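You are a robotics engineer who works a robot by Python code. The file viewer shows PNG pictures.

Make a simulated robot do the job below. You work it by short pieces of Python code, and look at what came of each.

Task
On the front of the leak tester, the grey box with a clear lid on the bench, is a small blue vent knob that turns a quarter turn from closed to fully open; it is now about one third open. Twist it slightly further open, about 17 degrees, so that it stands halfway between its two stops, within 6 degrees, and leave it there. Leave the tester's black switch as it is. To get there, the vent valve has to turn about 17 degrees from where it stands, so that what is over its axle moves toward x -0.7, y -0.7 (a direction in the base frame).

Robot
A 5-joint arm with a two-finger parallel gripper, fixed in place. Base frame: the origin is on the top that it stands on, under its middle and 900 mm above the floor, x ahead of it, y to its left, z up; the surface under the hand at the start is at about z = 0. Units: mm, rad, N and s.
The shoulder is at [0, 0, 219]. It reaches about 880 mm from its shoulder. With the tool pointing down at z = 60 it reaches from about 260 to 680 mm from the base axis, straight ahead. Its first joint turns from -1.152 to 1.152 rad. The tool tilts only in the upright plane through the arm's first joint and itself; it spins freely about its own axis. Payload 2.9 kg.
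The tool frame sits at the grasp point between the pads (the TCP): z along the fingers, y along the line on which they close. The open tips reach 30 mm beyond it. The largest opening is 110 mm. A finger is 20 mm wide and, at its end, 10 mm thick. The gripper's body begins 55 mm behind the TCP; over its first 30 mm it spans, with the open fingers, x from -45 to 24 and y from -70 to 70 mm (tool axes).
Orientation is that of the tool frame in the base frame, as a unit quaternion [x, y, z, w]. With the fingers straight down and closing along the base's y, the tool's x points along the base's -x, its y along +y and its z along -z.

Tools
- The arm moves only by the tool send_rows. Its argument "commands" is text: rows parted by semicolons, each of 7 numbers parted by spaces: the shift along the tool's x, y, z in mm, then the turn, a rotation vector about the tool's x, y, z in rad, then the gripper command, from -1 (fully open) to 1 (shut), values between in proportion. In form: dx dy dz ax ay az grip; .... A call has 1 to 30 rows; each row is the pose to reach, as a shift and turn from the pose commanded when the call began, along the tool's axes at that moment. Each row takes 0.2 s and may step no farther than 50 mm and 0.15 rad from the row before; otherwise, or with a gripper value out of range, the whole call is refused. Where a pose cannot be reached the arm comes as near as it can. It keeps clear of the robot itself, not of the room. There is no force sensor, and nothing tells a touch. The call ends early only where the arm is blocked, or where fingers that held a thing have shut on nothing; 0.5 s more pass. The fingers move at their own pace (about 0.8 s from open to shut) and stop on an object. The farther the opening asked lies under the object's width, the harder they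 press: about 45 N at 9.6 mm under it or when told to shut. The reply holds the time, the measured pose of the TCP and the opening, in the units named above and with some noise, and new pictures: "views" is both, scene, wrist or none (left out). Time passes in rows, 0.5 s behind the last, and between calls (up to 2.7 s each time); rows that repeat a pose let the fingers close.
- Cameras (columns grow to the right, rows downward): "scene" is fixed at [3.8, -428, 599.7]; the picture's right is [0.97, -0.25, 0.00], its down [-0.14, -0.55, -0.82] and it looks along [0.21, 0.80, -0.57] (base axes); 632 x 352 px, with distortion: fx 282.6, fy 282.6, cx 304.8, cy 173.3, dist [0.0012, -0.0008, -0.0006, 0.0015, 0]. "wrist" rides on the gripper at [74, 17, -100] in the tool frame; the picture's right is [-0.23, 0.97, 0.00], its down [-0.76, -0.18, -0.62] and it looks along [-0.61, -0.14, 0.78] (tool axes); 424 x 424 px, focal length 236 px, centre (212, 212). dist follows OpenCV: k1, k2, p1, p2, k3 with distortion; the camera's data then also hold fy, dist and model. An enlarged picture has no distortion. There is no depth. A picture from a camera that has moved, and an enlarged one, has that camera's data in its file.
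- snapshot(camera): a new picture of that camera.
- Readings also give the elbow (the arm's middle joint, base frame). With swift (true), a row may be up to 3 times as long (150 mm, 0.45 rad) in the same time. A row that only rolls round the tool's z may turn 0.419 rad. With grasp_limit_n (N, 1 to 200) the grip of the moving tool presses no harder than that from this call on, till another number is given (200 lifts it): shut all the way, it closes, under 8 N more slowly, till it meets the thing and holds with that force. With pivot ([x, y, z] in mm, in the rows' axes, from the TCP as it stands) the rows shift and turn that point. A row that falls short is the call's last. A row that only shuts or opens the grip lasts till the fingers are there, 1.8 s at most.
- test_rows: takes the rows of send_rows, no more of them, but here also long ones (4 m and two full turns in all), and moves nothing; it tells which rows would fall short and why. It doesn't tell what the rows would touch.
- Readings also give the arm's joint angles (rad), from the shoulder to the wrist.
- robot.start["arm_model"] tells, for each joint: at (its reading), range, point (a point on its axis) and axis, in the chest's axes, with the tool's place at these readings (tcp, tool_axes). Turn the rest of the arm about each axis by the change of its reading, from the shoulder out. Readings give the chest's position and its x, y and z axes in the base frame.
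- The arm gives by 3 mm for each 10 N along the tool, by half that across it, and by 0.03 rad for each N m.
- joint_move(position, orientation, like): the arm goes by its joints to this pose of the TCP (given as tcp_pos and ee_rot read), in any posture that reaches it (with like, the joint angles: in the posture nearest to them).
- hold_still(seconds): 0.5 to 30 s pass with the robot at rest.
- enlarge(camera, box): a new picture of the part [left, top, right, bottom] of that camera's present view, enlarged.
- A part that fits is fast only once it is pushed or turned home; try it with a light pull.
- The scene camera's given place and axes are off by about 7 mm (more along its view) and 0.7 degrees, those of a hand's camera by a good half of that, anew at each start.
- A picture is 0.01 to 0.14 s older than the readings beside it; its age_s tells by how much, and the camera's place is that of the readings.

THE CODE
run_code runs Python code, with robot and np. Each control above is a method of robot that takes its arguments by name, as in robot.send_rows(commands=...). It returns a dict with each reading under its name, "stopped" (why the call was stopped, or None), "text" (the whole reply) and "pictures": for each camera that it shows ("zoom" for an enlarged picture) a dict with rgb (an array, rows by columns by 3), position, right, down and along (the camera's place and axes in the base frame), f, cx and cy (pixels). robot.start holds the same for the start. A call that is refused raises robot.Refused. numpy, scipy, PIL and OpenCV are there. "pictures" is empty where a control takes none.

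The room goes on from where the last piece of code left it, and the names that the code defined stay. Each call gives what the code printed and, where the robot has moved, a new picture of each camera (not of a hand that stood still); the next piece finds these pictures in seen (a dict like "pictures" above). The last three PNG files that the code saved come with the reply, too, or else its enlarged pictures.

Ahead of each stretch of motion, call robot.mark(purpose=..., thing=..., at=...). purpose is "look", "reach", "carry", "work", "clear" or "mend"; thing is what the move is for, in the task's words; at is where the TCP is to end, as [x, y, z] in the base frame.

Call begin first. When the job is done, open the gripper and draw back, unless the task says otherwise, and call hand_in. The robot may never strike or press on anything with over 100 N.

Request:
begin()

```text
The code runs in /workdir/runs/start0.
clock: 0.0
tcp_pos: [340.8, 159.0, 242.3]
ee_rot: [0.0, 1.0, 0.0, -0.001]
gripper_width: 110.1
joint angles: [-0.436, 0.072, 0.0, 1.922, 0.0, 1.148, 0.436]
elbow: [47.3, 24.1, 556.7]
chest position: [0.4, 0.4, 219.7]
chest axes: [[1.0, 0.0, 0.0], [0.0, 1.0, 0.0], [0.0, 0.0, 1.0]]
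at 0 s; pictures: scene, wrist
```

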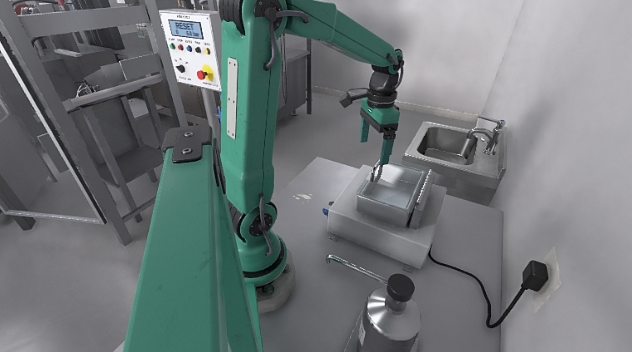

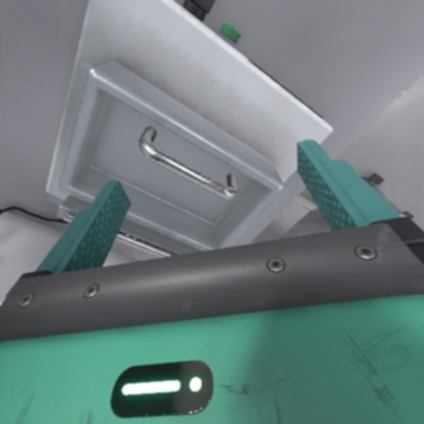

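```python
import json
s=robot.start
for k,v in s.items():
    if k!='pictures': print(k, v)
for c,p in s['pictures'].items():
    print(c,{k:v for k,v in p.items() if k!='rgb'})
r=robot.enlarge(camera='scene',box=[300,150,460,280])
r2=robot.enlarge(camera='scene',box=[300,190,360,240])
r3=robot.enlarge(camera='wrist',box=[160,0,340,150])
```

```text
stopped None
text clock: 0.0
tcp_pos: [340.8, 159.0, 242.3]
ee_rot: [0.0, 1.0, 0.0, -0.001]
gripper_width: 110.1
joint angles: [-0.436, 0.072, 0.0, 1.922, 0.0, 1.148, 0.436]
elbow: [47.3, 24.1, 556.7]
chest position: [0.4, 0.4, 219.7]
chest axes: [[1.0, 0.0, 0.0], [0.0, 1.0, 0.0], [0.0, 0.0, 1.0]]
clock 0.0
tcp_pos [340.8, 159.0, 242.3]
ee_rot [0.0, 1.0, 0.0, -0.001]
gripper_width 110.1
joint angles [-0.436, 0.072, 0.0, 1.922, 0.0, 1.148, 0.436]
elbow [47.3, 24.1, 556.7]
chest position [0.4, 0.4, 219.7]
chest axes [[1.0, 0.0, 0.0], [0.0, 1.0, 0.0], [0.0, 0.0, 1.0]]
arm_model {'at': [-0.43598, 0.07208, 0.0, 1.92161, 0.0, 1.1479, 0.43598], 'range': [[-1.11701, 1.11701], [-1.46608, 2.05949], [0.0, 0.0], [0.03491, 2.56563], [0.0, 0.0], [-1.8675, 2.16421], [-3.00197, 3.00197]], 'point': [[0.0, 0.0, -119.0], [0.0, 0.0, 0.0], [6.7, 3.1, 101.7], [48.5, 22.6, 337.0], [149.3, 69.5, 318.9], [340.4, 158.6, 224.0], [340.4, 158.6, 158.0]], 'axis': [[0.0, 0.0, -1.0], [-0.4223, 0.9065, 0.0], [0.0, 0.0, 0.0], [-0.4223, 0.9065, 0.0], [0.0, 0.0, 0.0], [-0.4223, 0.9065, 0.0], [0.0, 0.0, -1.0]], 'slides': [False, False, False, False, False, False, False], 'tcp': [340.4, 158.6, 23.0], 'tool_axes': [[-1.0, 0.0, 0.0], [0.0, 1.0, 0.0], [0.0, 0.0, -1.0]]}
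scene {'position': array([   3.8, -428. ,  599.7]), 'right': array([ 0.9681, -0.2507,  0.    ]), 'down': array([-0.1427, -0.5511, -0.8222]), 'along': array([ 0.2061,  0.7959, -0.5692]), 'f': 282.6, 'cx': 304.8, 'cy': 173.3, 'fy': 282.6, 'dist': array([ 0.0012, -0.0008, -0.0006,  0.0015,  0.    ]), 'model': 'radial', 'age_s': 0.049}
wrist {'position': array([266.9, 175.6, 343.9]), 'right': array([ 2.262e-01,  9.740e-01, -4.000e-04]), 'down': array([ 0.761 , -0.1764,  0.6243]), 'along': array([ 0.6081, -0.1415, -0.7812]), 'f': 236.5, 'cx': 212.0, 'cy': 212.0, 'age_s': 0.026}
at 0 s; pictures: 002_zoom.png, 003_zoom.png, 004_zoom.png
```

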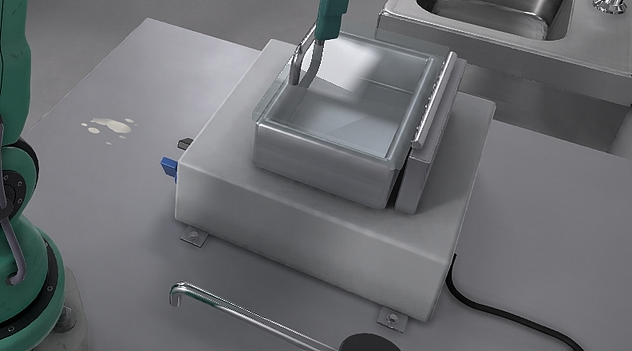

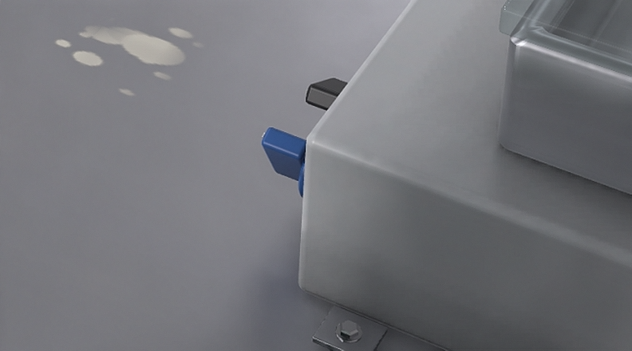

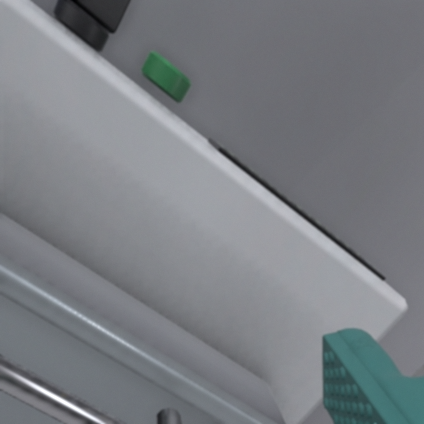

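```python
from PIL import Image
import cv2
def ray(p,u,v):
    fy=p.get('fy',p['f'])
    if 'dist' in p and p['dist'] is not None:
        K=np.array([[p['f'],0,p['cx']],[0,fy,p['cy']],[0,0,1.]])
        x,y=cv2.undistortPoints(np.array([[[u,v]]],float),K,np.array(p['dist'],float))[0,0]
    else:
        x,y=(u-p['cx'])/p['f'],(v-p['cy'])/fy
    d=np.array(p['along'])+x*np.array(p['right'])+y*np.array(p['down'])
    return np.array(p['position'],float),d/np.linalg.norm(d)
def onz(p,u,v,z):
    o,d=ray(p,u,v); return o+d*(z-o[2])/d[2]
def tri(*rs):
    A=np.zeros((3,3));b=np.zeros(3)
    for o,d in rs:
        M=np.eye(3)-np.outer(d,d);A+=M;b+=M@o
    X=np.linalg.solve(A,b)
    return X,[float(np.linalg.norm(np.cross(X-o,d))) for o,d in rs]
def proj(p,X):
    d=np.array(X)-p['position'];z=d@p['along']
    return np.array([p['cx']+p['f']*(d@p['right'])/z,p['cy']+p.get('fy',p['f'])*(d@p['down'])/z]).T
np.set_printoptions(precision=3,suppress=True)
Z1=r['pictures']['zoom'];Z2=r2['pictures']['zoom'];Z3=r3['pictures']['zoom']
S0=s['pictures']['scene'];W0=s['pictures']['wrist']
for z in (Z1,Z2,Z3): print({k:v for k,v in z.items() if k!='rgb'}, z['rgb'].shape)
print('far front top corner',tri(ray(Z1,272,39),ray(Z3,407,304)))
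print('near front bottom',onz(Z1,176,220,0),onz(Z2,300,288,0))
print('near back bottom',onz(Z1,427,323,0))
for z in (80,90,100,110):
    print(z,onz(Z2,310,139,z),onz(Z1,272,39,z),onz(Z1,446,262,z),onz(Z1,495,103,z),'|',onz(Z3,407,304,z),onz(Z3,35,0,z))
Image.fromarray(S0['rgb']).resize((1264,704),Image.LANCZOS).save('s0.png')
Image.fromarray(W0['rgb']).resize((848,848),Image.LANCZOS).save('w0.png')
r4=robot.enlarge(camera='scene',box=[316,200,340,222]);Z4=r4['pictures']['zoom']
Image.fromarray(Z4['rgb']).save('z4.png')
```

```text
{'position': array([   3.8, -428. ,  599.7]), 'right': array([ 0.968, -0.251,  0.   ]), 'down': array([-0.143, -0.551, -0.822]), 'along': array([ 0.206,  0.796, -0.569]), 'f': 762.9, 'cx': 113.5, 'cy': 62.8, 'age_s': 0.049} (351, 632, 3)
{'position': array([   3.8, -428. ,  599.7]), 'right': array([ 0.968, -0.251,  0.   ]), 'down': array([-0.143, -0.551, -0.822]), 'along': array([ 0.206,  0.796, -0.569]), 'f': 1985.2, 'cx': 139.1, 'cy': -117.6, 'age_s': 0.049} (351, 632, 3)
{'position': array([266.9, 175.6, 343.9]), 'right': array([ 0.226,  0.974, -0.   ]), 'down': array([ 0.761, -0.176,  0.624]), 'along': array([ 0.608, -0.141, -0.781]), 'f': 557.1, 'cx': 122.5, 'cy': 499.4, 'age_s': 0.026} (424, 424, 3)
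far front top corner (array([383.727, 279.516,  94.09 ]), [2.65187244751888, 2.6518724475189797])
near front bottom [211.657 109.332   0.   ] [211.575 111.338   0.   ]
near back bottom [395.72  -71.609   0.   ]
80 [212.3   112.943  80.   ] [397.42  299.615  80.   ] [395.472 -68.175  80.   ] [583.036 116.279  80.   ] | [387.378 285.809  80.   ] [245.326 148.763  80.   ]
90 [208.288 102.534  90.   ] [389.846 285.615  90.   ] [387.935 -75.098  90.   ] [571.89  105.806  90.   ] | [382.812 281.633  90.   ] [246.144 149.78   90.   ]
100 [204.276  92.125 100.   ] [382.272 271.614 100.   ] [380.399 -82.022 100.   ] [560.744  95.333 100.   ] | [378.247 277.457 100.   ] [246.961 150.797 100.   ]
110 [200.264  81.716 110.   ] [374.698 257.613 110.   ] [372.862 -88.946 110.   ] [549.599  84.86  110.   ] | [373.682 273.281 110.   ] [247.779 151.814 110.   ]
at 0 s; pictures: s0.png, w0.png, z4.png
```

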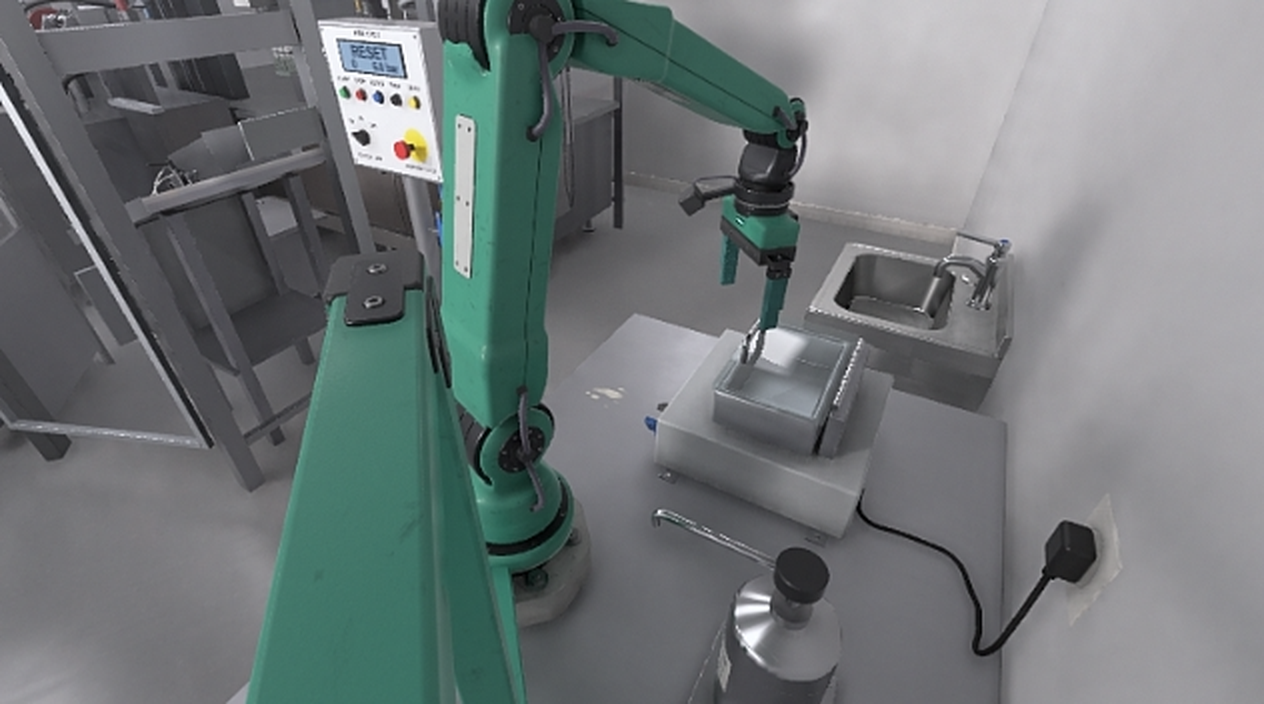

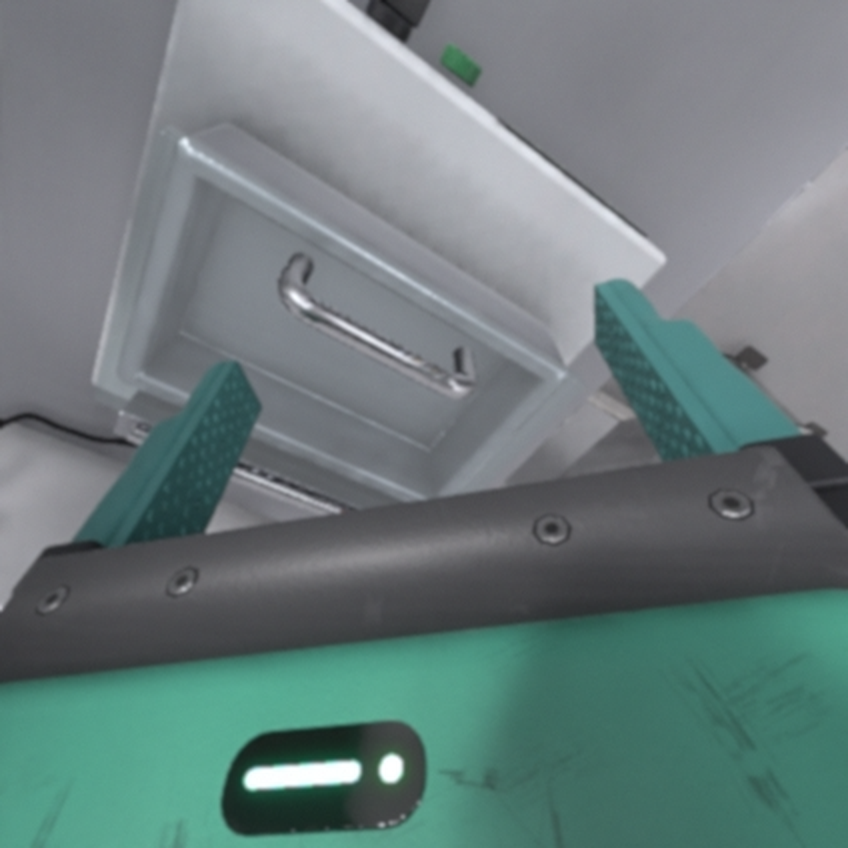

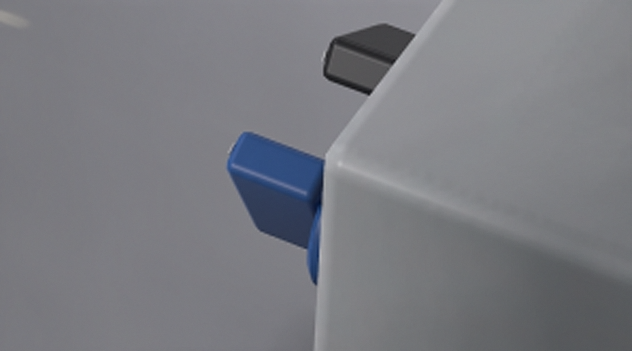

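```python
def onpl(p,u,v,n,c):
    o,d=ray(p,u,v); return o+d*(c-n@o)/(n@d)
A=onz(Z2,310,139,85);B=onz(Z1,272,39,85)
t=(B-A)/np.linalg.norm(B-A);n=np.array([-t[1],t[0],0]);print(A,B,t,np.degrees(np.arctan2(t[1],t[0])))
for off in (22,26,30,34):
    P=[onpl(Z4,u,v,n,n@A+off) for u,v in [(245,131),(228,167),(258,231)]]
    print(off,[np.array([t@(q-A),q[2]]) for q in P],P[1],P[2])
    d=P[1]-P[2];print('  lean',np.degrees(np.arctan2(d@t,d[2])),np.linalg.norm(d),np.linalg.norm(P[0]-P[1]))
# switch
print('switch',onpl(Z3,80,30,n,n@A+5),onpl(Z3,168,75,n,n@A+5))
# chamber
print('chamber base',onz(W0,114,62,85),onz(Z1,254,165,85))
print('chamber top',tri(ray(W0,92,72),ray(Z1,258,123)))
print('handle',tri(ray(W0,146,148),ray(Z1,294,62)))
for q in (onz(W0,114,62,85),onz(Z1,254,165,85)): print(t@(q-A),n@(q-A))
from scipy.spatial.transform import Rotation as Rot
am=s['arm_model'];chest=np.array([0,0,219.3])
def fk(q):
    R=np.eye(3);T=np.zeros(3)
    for i in range(7):
        a=np.array(am['axis'][i],float)
        if not a.any():continue
        a/=np.linalg.norm(a);p=np.array(am['point'][i],float)
        Ri=Rot.from_rotvec(a*(q[i]-am['at'][i])).as_matrix()
        T=T+R@(p-Ri@p);R=R@Ri
    return R@np.array(am['tcp'])+T+chest,R@np.array(am['tool_axes']).T
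print(fk(am['at']))
```

```text
[210.294 107.738  85.   ] [393.633 292.615  85.   ] [0.704 0.71  0.   ] 45.23929495057279
22 [array([ 9.939, 73.581]), array([ 3.535, 69.884]), array([17.758, 42.802])] [197.162 125.74   69.884] [207.177 135.839  42.802]
  lean -27.70804717711299 30.589593999112783 7.395282111908235
26 [array([18.422, 65.251]), array([11.917, 61.494]), array([26.365, 33.984])] [200.224 134.508  61.494] [210.398 144.767  33.984]
  lean -27.708047177112956 31.07395764537315 7.512380946529965
30 [array([26.906, 56.92 ]), array([20.298, 53.105]), array([34.972, 25.166])] [203.286 143.276  53.105] [213.618 153.695  25.166]
  lean -27.70804717711292 31.558321291633515 7.629479781151638
34 [array([35.389, 48.589]), array([28.68 , 44.716]), array([43.579, 16.348])] [206.347 152.044  44.716] [216.838 162.623  16.348]
  lean -27.70804717711289 32.04268493789388 7.746578615773455
switch [255.595 160.52   50.441] [260.058 165.02  527.483]
chamber base [273.874  80.306  85.   ] [280.547  84.093  85.   ]
chamber top (array([275.701,  81.573, 141.491]), [1.3553689983112018, 1.3553689983111987])
handle (array([324.09 , 113.579, 182.265]), [0.4762903293912649, 0.4762903293911932])
25.290856117521805 -64.4615350043716
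32.67907495716171 -66.53344850308082
(array([340.4, 158.6, 242.3]), array([[-1.,  0.,  0.],
       [ 0.,  1.,  0.],
       [ 0.,  0., -1.]]))
at 0 s; pictures: none, as the robot has not moved
```

```python
G=robot.enlarge(camera='scene',box=[325,60,425,175])['pictures']['zoom']
G2=robot.enlarge(camera='scene',box=[345,100,410,170])['pictures']['zoom']
G3=robot.enlarge(camera='scene',box=[230,190,450,350])['pictures']['zoom']
```

```text
at 0 s; pictures: 006_zoom.png, 007_zoom.png, 008_zoom.png
```

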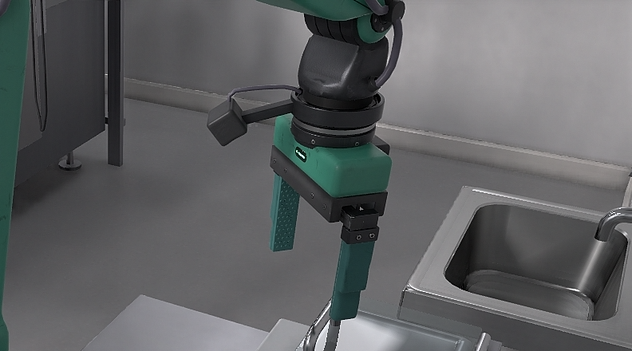

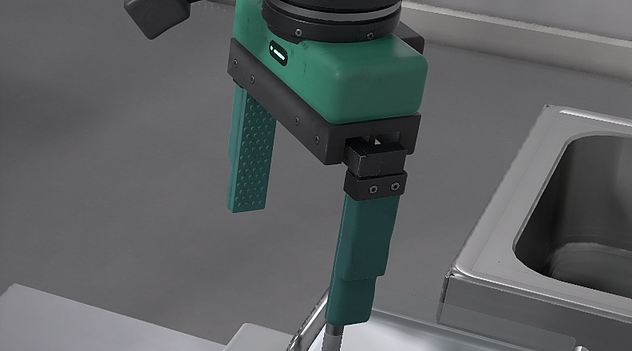

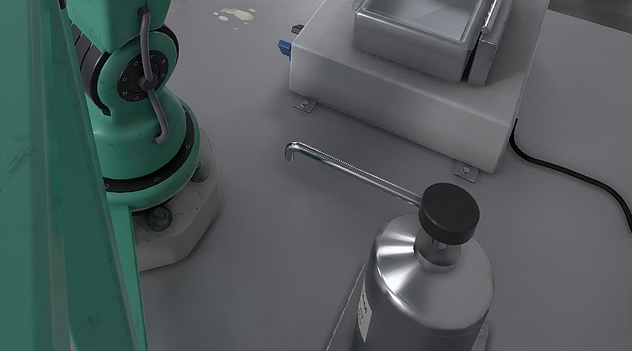

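```python
tcp0=np.array([340.4,158.6,242.3]);R0=np.diag([-1.,1,-1])
ex=np.array([1.,0,0])
for nm,u,v,x in [('body near corner bottom',326,165,24),('body far corner bottom',228,72,24),('body back bottom',414,152,-24),('tip far inner a',233,212,10),('tip far inner b',265,209,-10),('tip near outer a',331,324,10),('tip near outer b',368,322,-10),('step',345,281,10),('step b',384,276,-10),('clamp',361,199,12),('conn',424,40,-45),('conn2',421,55,-45)]:
    P=onpl(G2,u,v,ex,tcp0[0]-x);print(nm,R0.T@(P-tcp0))
def ik(P,phi):
    # phi: lean, wrist away from the base positive
    r=np.hypot(P[0],P[1]);rw=r+201*np.sin(phi);zw=P[2]+201*np.cos(phi)-219.3
    d=np.hypot(rw,zw);L1=np.hypot(53.5,337);L2=np.hypot(322,113)
    g=np.arccos((d*d-L1*L1-L2*L2)/(2*L1*L2));a=np.arctan2(rw,zw)-np.arctan2(L2*np.sin(g),L1+L2*np.cos(g))
    q2=a-np.arctan2(53.5,337)+0.07208;q4=g-(np.arctan2(322,-113)-np.arctan2(53.5,337))+1.92161
    return np.array([q2,q4,np.pi+phi-q2-q4])
print(ik(tcp0,0))
for ph in (-45,-28,-15,-10,-5,0,10,20,30,40,50,60):
    p=np.radians(ph);print(ph,ik([252+20*np.sin(p),0,48+20*np.cos(p)],p))
```

```text
body near corner bottom [ 24.    -62.377 -64.285]
body far corner bottom [ 24.     48.015 -64.258]
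body back bottom [-24.    -57.137 -62.458]
tip far inner a [10.    49.914 20.804]
tip far inner b [-10.    51.02  22.2 ]
tip near outer a [ 10.    -67.807  21.162]
tip near outer b [-10.    -68.387  22.872]
step [ 10.    -73.089  -6.549]
step b [-10.    -73.955  -6.812]
clamp [ 12.    -76.95  -52.699]
conn [-45.    -15.986 -99.455]
conn2 [-45.    -15.972 -91.865]
[0.072 1.921 1.148]
-45 [ 0.213  3.027 -0.884]
-28 [-0.023  2.869 -0.193]
-15 [-0.002  2.72   0.163]
-10 [0.027 2.66  0.28 ]
-5 [0.064 2.6   0.39 ]
0 [0.106 2.541 0.495]
10 [0.202 2.421 0.693]
20 [0.308 2.304 0.878]
30 [0.42  2.19  1.055]
40 [0.535 2.081 1.223]
50 [0.651 1.978 1.385]
60 [0.766 1.882 1.541]
at 0 s; pictures: none, as the robot has not moved
```

```python
def orient(P,phi,nn):
    az=np.arctan2(P[1],P[0]);rad=np.array([np.cos(az),np.sin(az),0])
    z=-(np.sin(phi)*rad+np.cos(phi)*np.array([0,0,1.]))
    y=np.cross(z,nn);y/=np.linalg.norm(y);x=np.cross(y,z)
    return np.c_[x,y,z]
cmdP,cmdR=tcp0.copy(),R0.copy()
def rows(poses):
    out=[];pp,pr=cmdP,cmdR;mx=[0,0]
    for P,R,w in poses:
        d=cmdR.T@(P-cmdP);a=Rot.from_matrix(cmdR.T@R).as_rotvec()
        mx=[max(mx[0],np.linalg.norm(P-pp)),max(mx[1],Rot.from_matrix(pr.T@R).magnitude())];pp,pr=P,R
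        out.append('%.3f %.3f %.3f %.5f %.5f %.5f %.4f'%(*d,*a,1-2*w/110))
    print('max step',mx)
    return '; '.join(out)
def go(poses,**k):
    global cmdP,cmdR
    rr=robot.send_rows(commands=rows(poses),**k)
    cmdP,cmdR=poses[-1][0].copy(),poses[-1][1].copy()
    print(rr['text']);print('cmd',cmdP,Rot.from_matrix(cmdR).as_quat(),'stopped',rr['stopped'])
    return rr
K0=A+t*26+n*22;K0[2]=47
ph=np.radians(20)
P1=K0-95*orient(K0,ph,n)[:,2];print(K0,P1)
path=[];N=10
for i in range(1,N+1):
    u=i/N;u=u*u*(3-2*u)
    C=tcp0+0.8*(P1-tcp0);C[2]=tcp0[2]
    P=(1-u)**2*tcp0+2*u*(1-u)*C+u*u*P1
    a=np.pi+(np.arctan2(n[1],n[0])-np.pi)*u
    R=orient(P,ph*u,np.array([np.cos(a),np.sin(a),0]));w=110+(38-110)*min(1,i/7)
    path.append((P,R,w))
    tips=[P+R@np.array([-10,sg*(w/2+10),30]) for sg in(-1,1)]
    print(P,[np.array([t@(q-A),n@(q-A),q[2]]).round() for q in tips])
print(robot.test_rows(commands=rows(path))['text'])
```

```text
[212.981 141.691  47.   ] [240.033 159.688 136.271]
[335.951 158.648 242.217] [array([  88., -102.,  212.]), array([175., -19., 212.])]
[324.35  158.774 241.153] [array([ 80., -88., 212.]), array([164., -17., 210.])]
[308.523 158.946 237.353] [array([ 69., -70., 209.]), array([150., -13., 205.])]
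[291.335 159.132 229.163] [array([ 56., -51., 202.]), array([134.,  -8., 195.])]
[275.162 159.307 215.793] [array([ 45., -32., 191.]), array([117.,  -3., 180.])]
[261.626 159.454 197.778] [array([ 37., -17., 174.]), array([101.,   1., 161.])]
[251.514 159.564 177.129] [array([ 32.,  -6., 155.]), array([ 87.,   4., 140.])]
[244.86  159.636 157.178] [array([ 25.,   2., 136.]), array([ 80.,   6., 119.])]
[241.204 159.676 142.125] [array([ 21.,   6., 123.]), array([ 76.,   7., 104.])]
[240.033 159.688 136.271] [array([ 20.,   8., 117.]), array([75.,  8., 98.])]
max step [np.float64(22.99258646574415), 0.13043477339714646]
every row is in reach
at 0 s; pictures: scene, wrist
```

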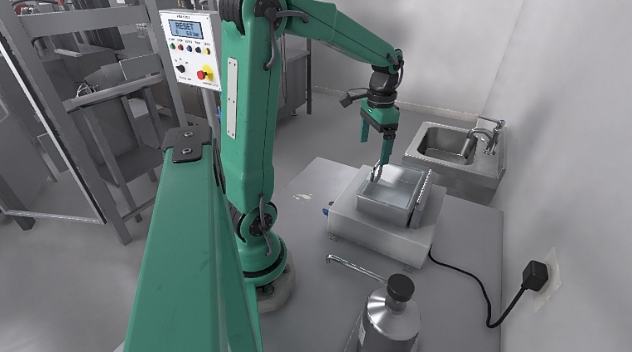

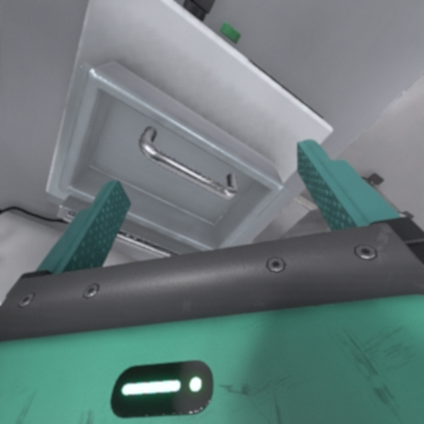

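```python
robot.mark(purpose='reach',thing='blue vent knob',at=[float(x) for x in P1])
m1=go(path,views='both')
W1=m1['pictures']['wrist']
```

```text
max step [np.float64(22.99258646574415), 0.13043477339714646]
clock: 2.6
tcp_pos: [239.6, 159.8, 135.7]
ee_rot: [0.38, 0.909, -0.144, -0.096]
gripper_width: 38.0
joint angles: [-0.586, 0.204, 0.0, 2.161, 0.0, 1.126, 1.379]
elbow: [79.7, 53.4, 547.8]
joints allow a turn about the tool's z of: [1.571, -4.363]
chest position: [0.4, 0.4, 219.7]
chest axes: [[1.0, 0.0, 0.0], [0.0, 1.0, 0.0], [0.0, 0.0, 1.0]]
cmd [240.033 159.688 136.271] [ 0.38   0.908 -0.145 -0.096] stopped None
at 3 s; pictures: scene, wrist
```

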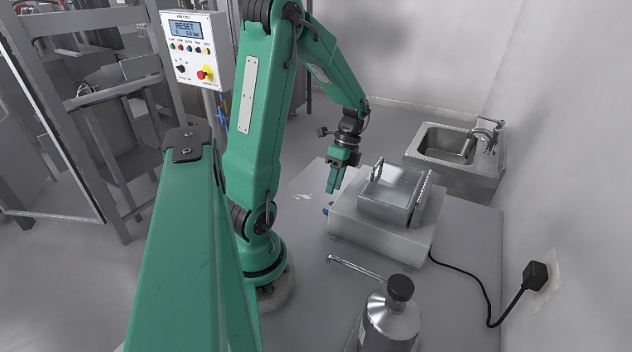

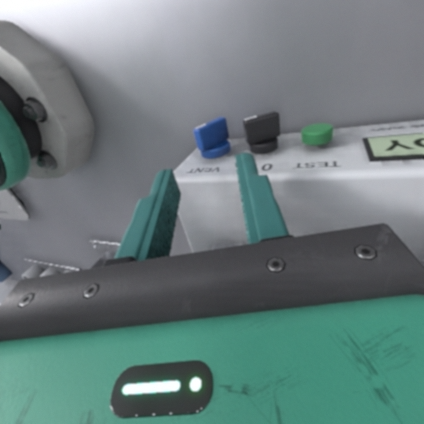

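```python
E1=robot.enlarge(camera='wrist',box=[165,80,295,210])['pictures']['zoom']
E2=robot.enlarge(camera='wrist',box=[180,105,246,171])['pictures']['zoom']
E3=robot.enlarge(camera='scene',box=[290,170,390,228])['pictures']['zoom']
def up(p,name,k=2):
    im=Image.fromarray(p['rgb']);im.resize((im.width*k,im.height*k),Image.BICUBIC).save(name)
up(E1,'e1.png');up(E2,'e2.png');up(E3,'e3.png')
for z in (E1,E2,E3): print({k:v for k,v in z.items() if k!='rgb'}, z['rgb'].shape)
```

```text
{'position': array([229.5, 242.6, 230. ]), 'right': array([ 0.803,  0.488, -0.342]), 'down': array([ 0.587, -0.549,  0.595]), 'along': array([ 0.102, -0.679, -0.727]), 'f': 771.4, 'cx': 153.3, 'cy': 430.5, 'age_s': 0.05} (424, 424, 3)
{'position': array([229.5, 242.6, 230. ]), 'right': array([ 0.803,  0.488, -0.342]), 'down': array([ 0.587, -0.549,  0.595]), 'along': array([ 0.102, -0.679, -0.727]), 'f': 1519.4, 'cx': 205.6, 'cy': 687.4, 'age_s': 0.05} (424, 424, 3)
{'position': array([   3.8, -428. ,  599.7]), 'right': array([ 0.968, -0.251,  0.   ]), 'down': array([-0.143, -0.551, -0.822]), 'along': array([ 0.206,  0.796, -0.569]), 'f': 1709.4, 'cx': 103.4, 'cy': 20.0, 'age_s': 0.039} (351, 632, 3)
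at 3 s; pictures: e1.png, e2.png, e3.png
```

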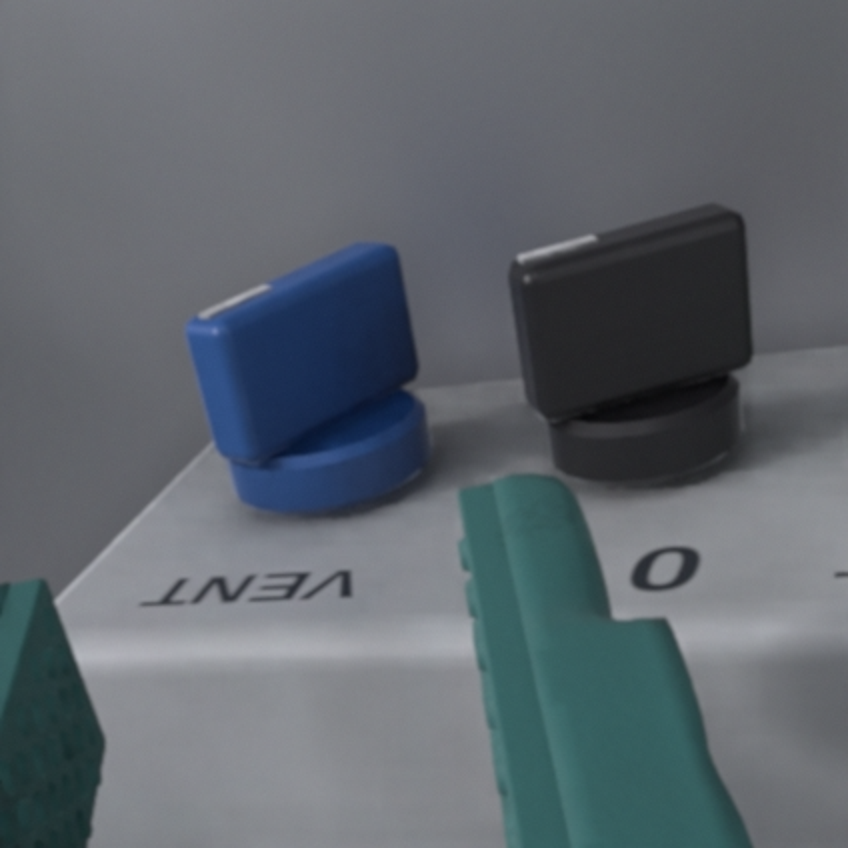

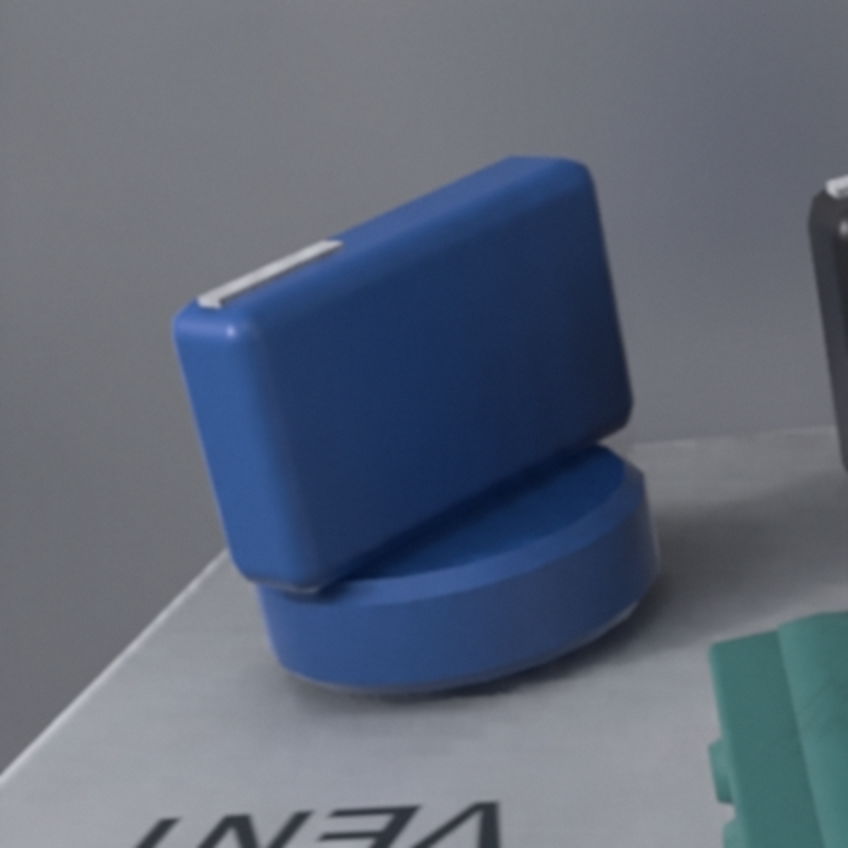

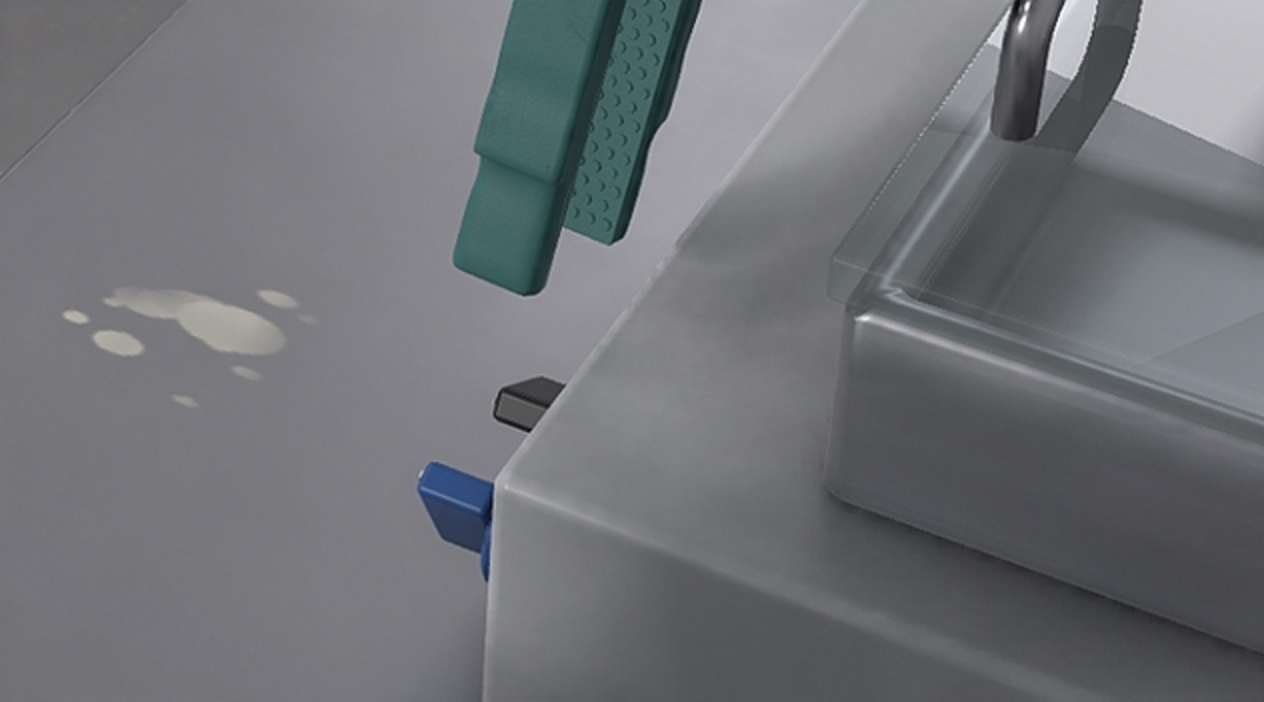

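```python
F1=robot.enlarge(camera='wrist',box=[125,140,295,310])['pictures']['zoom']
F2=robot.enlarge(camera='scene',box=[310,186,358,222])['pictures']['zoom']
up(F1,'f1.png',3);up(F2,'f2.png',2);up(W1,'w1.png',3)
for z in (F1,F2,W1): print({k:v for k,v in z.items() if k!='rgb'}, z['rgb'].shape)
print(fk(m1['joint angles']))
```

```text
{'position': array([229.5, 242.6, 230. ]), 'right': array([ 0.803,  0.488, -0.342]), 'down': array([ 0.587, -0.549,  0.595]), 'along': array([ 0.102, -0.679, -0.727]), 'f': 589.9, 'cx': 217.0, 'cy': 179.6, 'age_s': 0.05} (424, 424, 3)
{'position': array([   3.8, -428. ,  599.7]), 'right': array([ 0.968, -0.251,  0.   ]), 'down': array([-0.143, -0.551, -0.822]), 'along': array([ 0.206,  0.796, -0.569]), 'f': 2755.5, 'cx': 31.7, 'cy': -124.2, 'age_s': 0.039} (351, 632, 3)
{'position': array([229.5, 242.6, 230. ]), 'right': array([ 0.803,  0.488, -0.342]), 'down': array([ 0.587, -0.549,  0.595]), 'along': array([ 0.102, -0.679, -0.727]), 'f': 236.5, 'cx': 212.0, 'cy': 212.0, 'age_s': 0.05} (424, 424, 3)
(array([239.642, 159.087, 135.336]), array([[-0.692,  0.663, -0.285],
       [ 0.719,  0.669, -0.189],
       [ 0.065, -0.336, -0.94 ]]))
at 3 s; pictures: f1.png, f2.png, w1.png
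```

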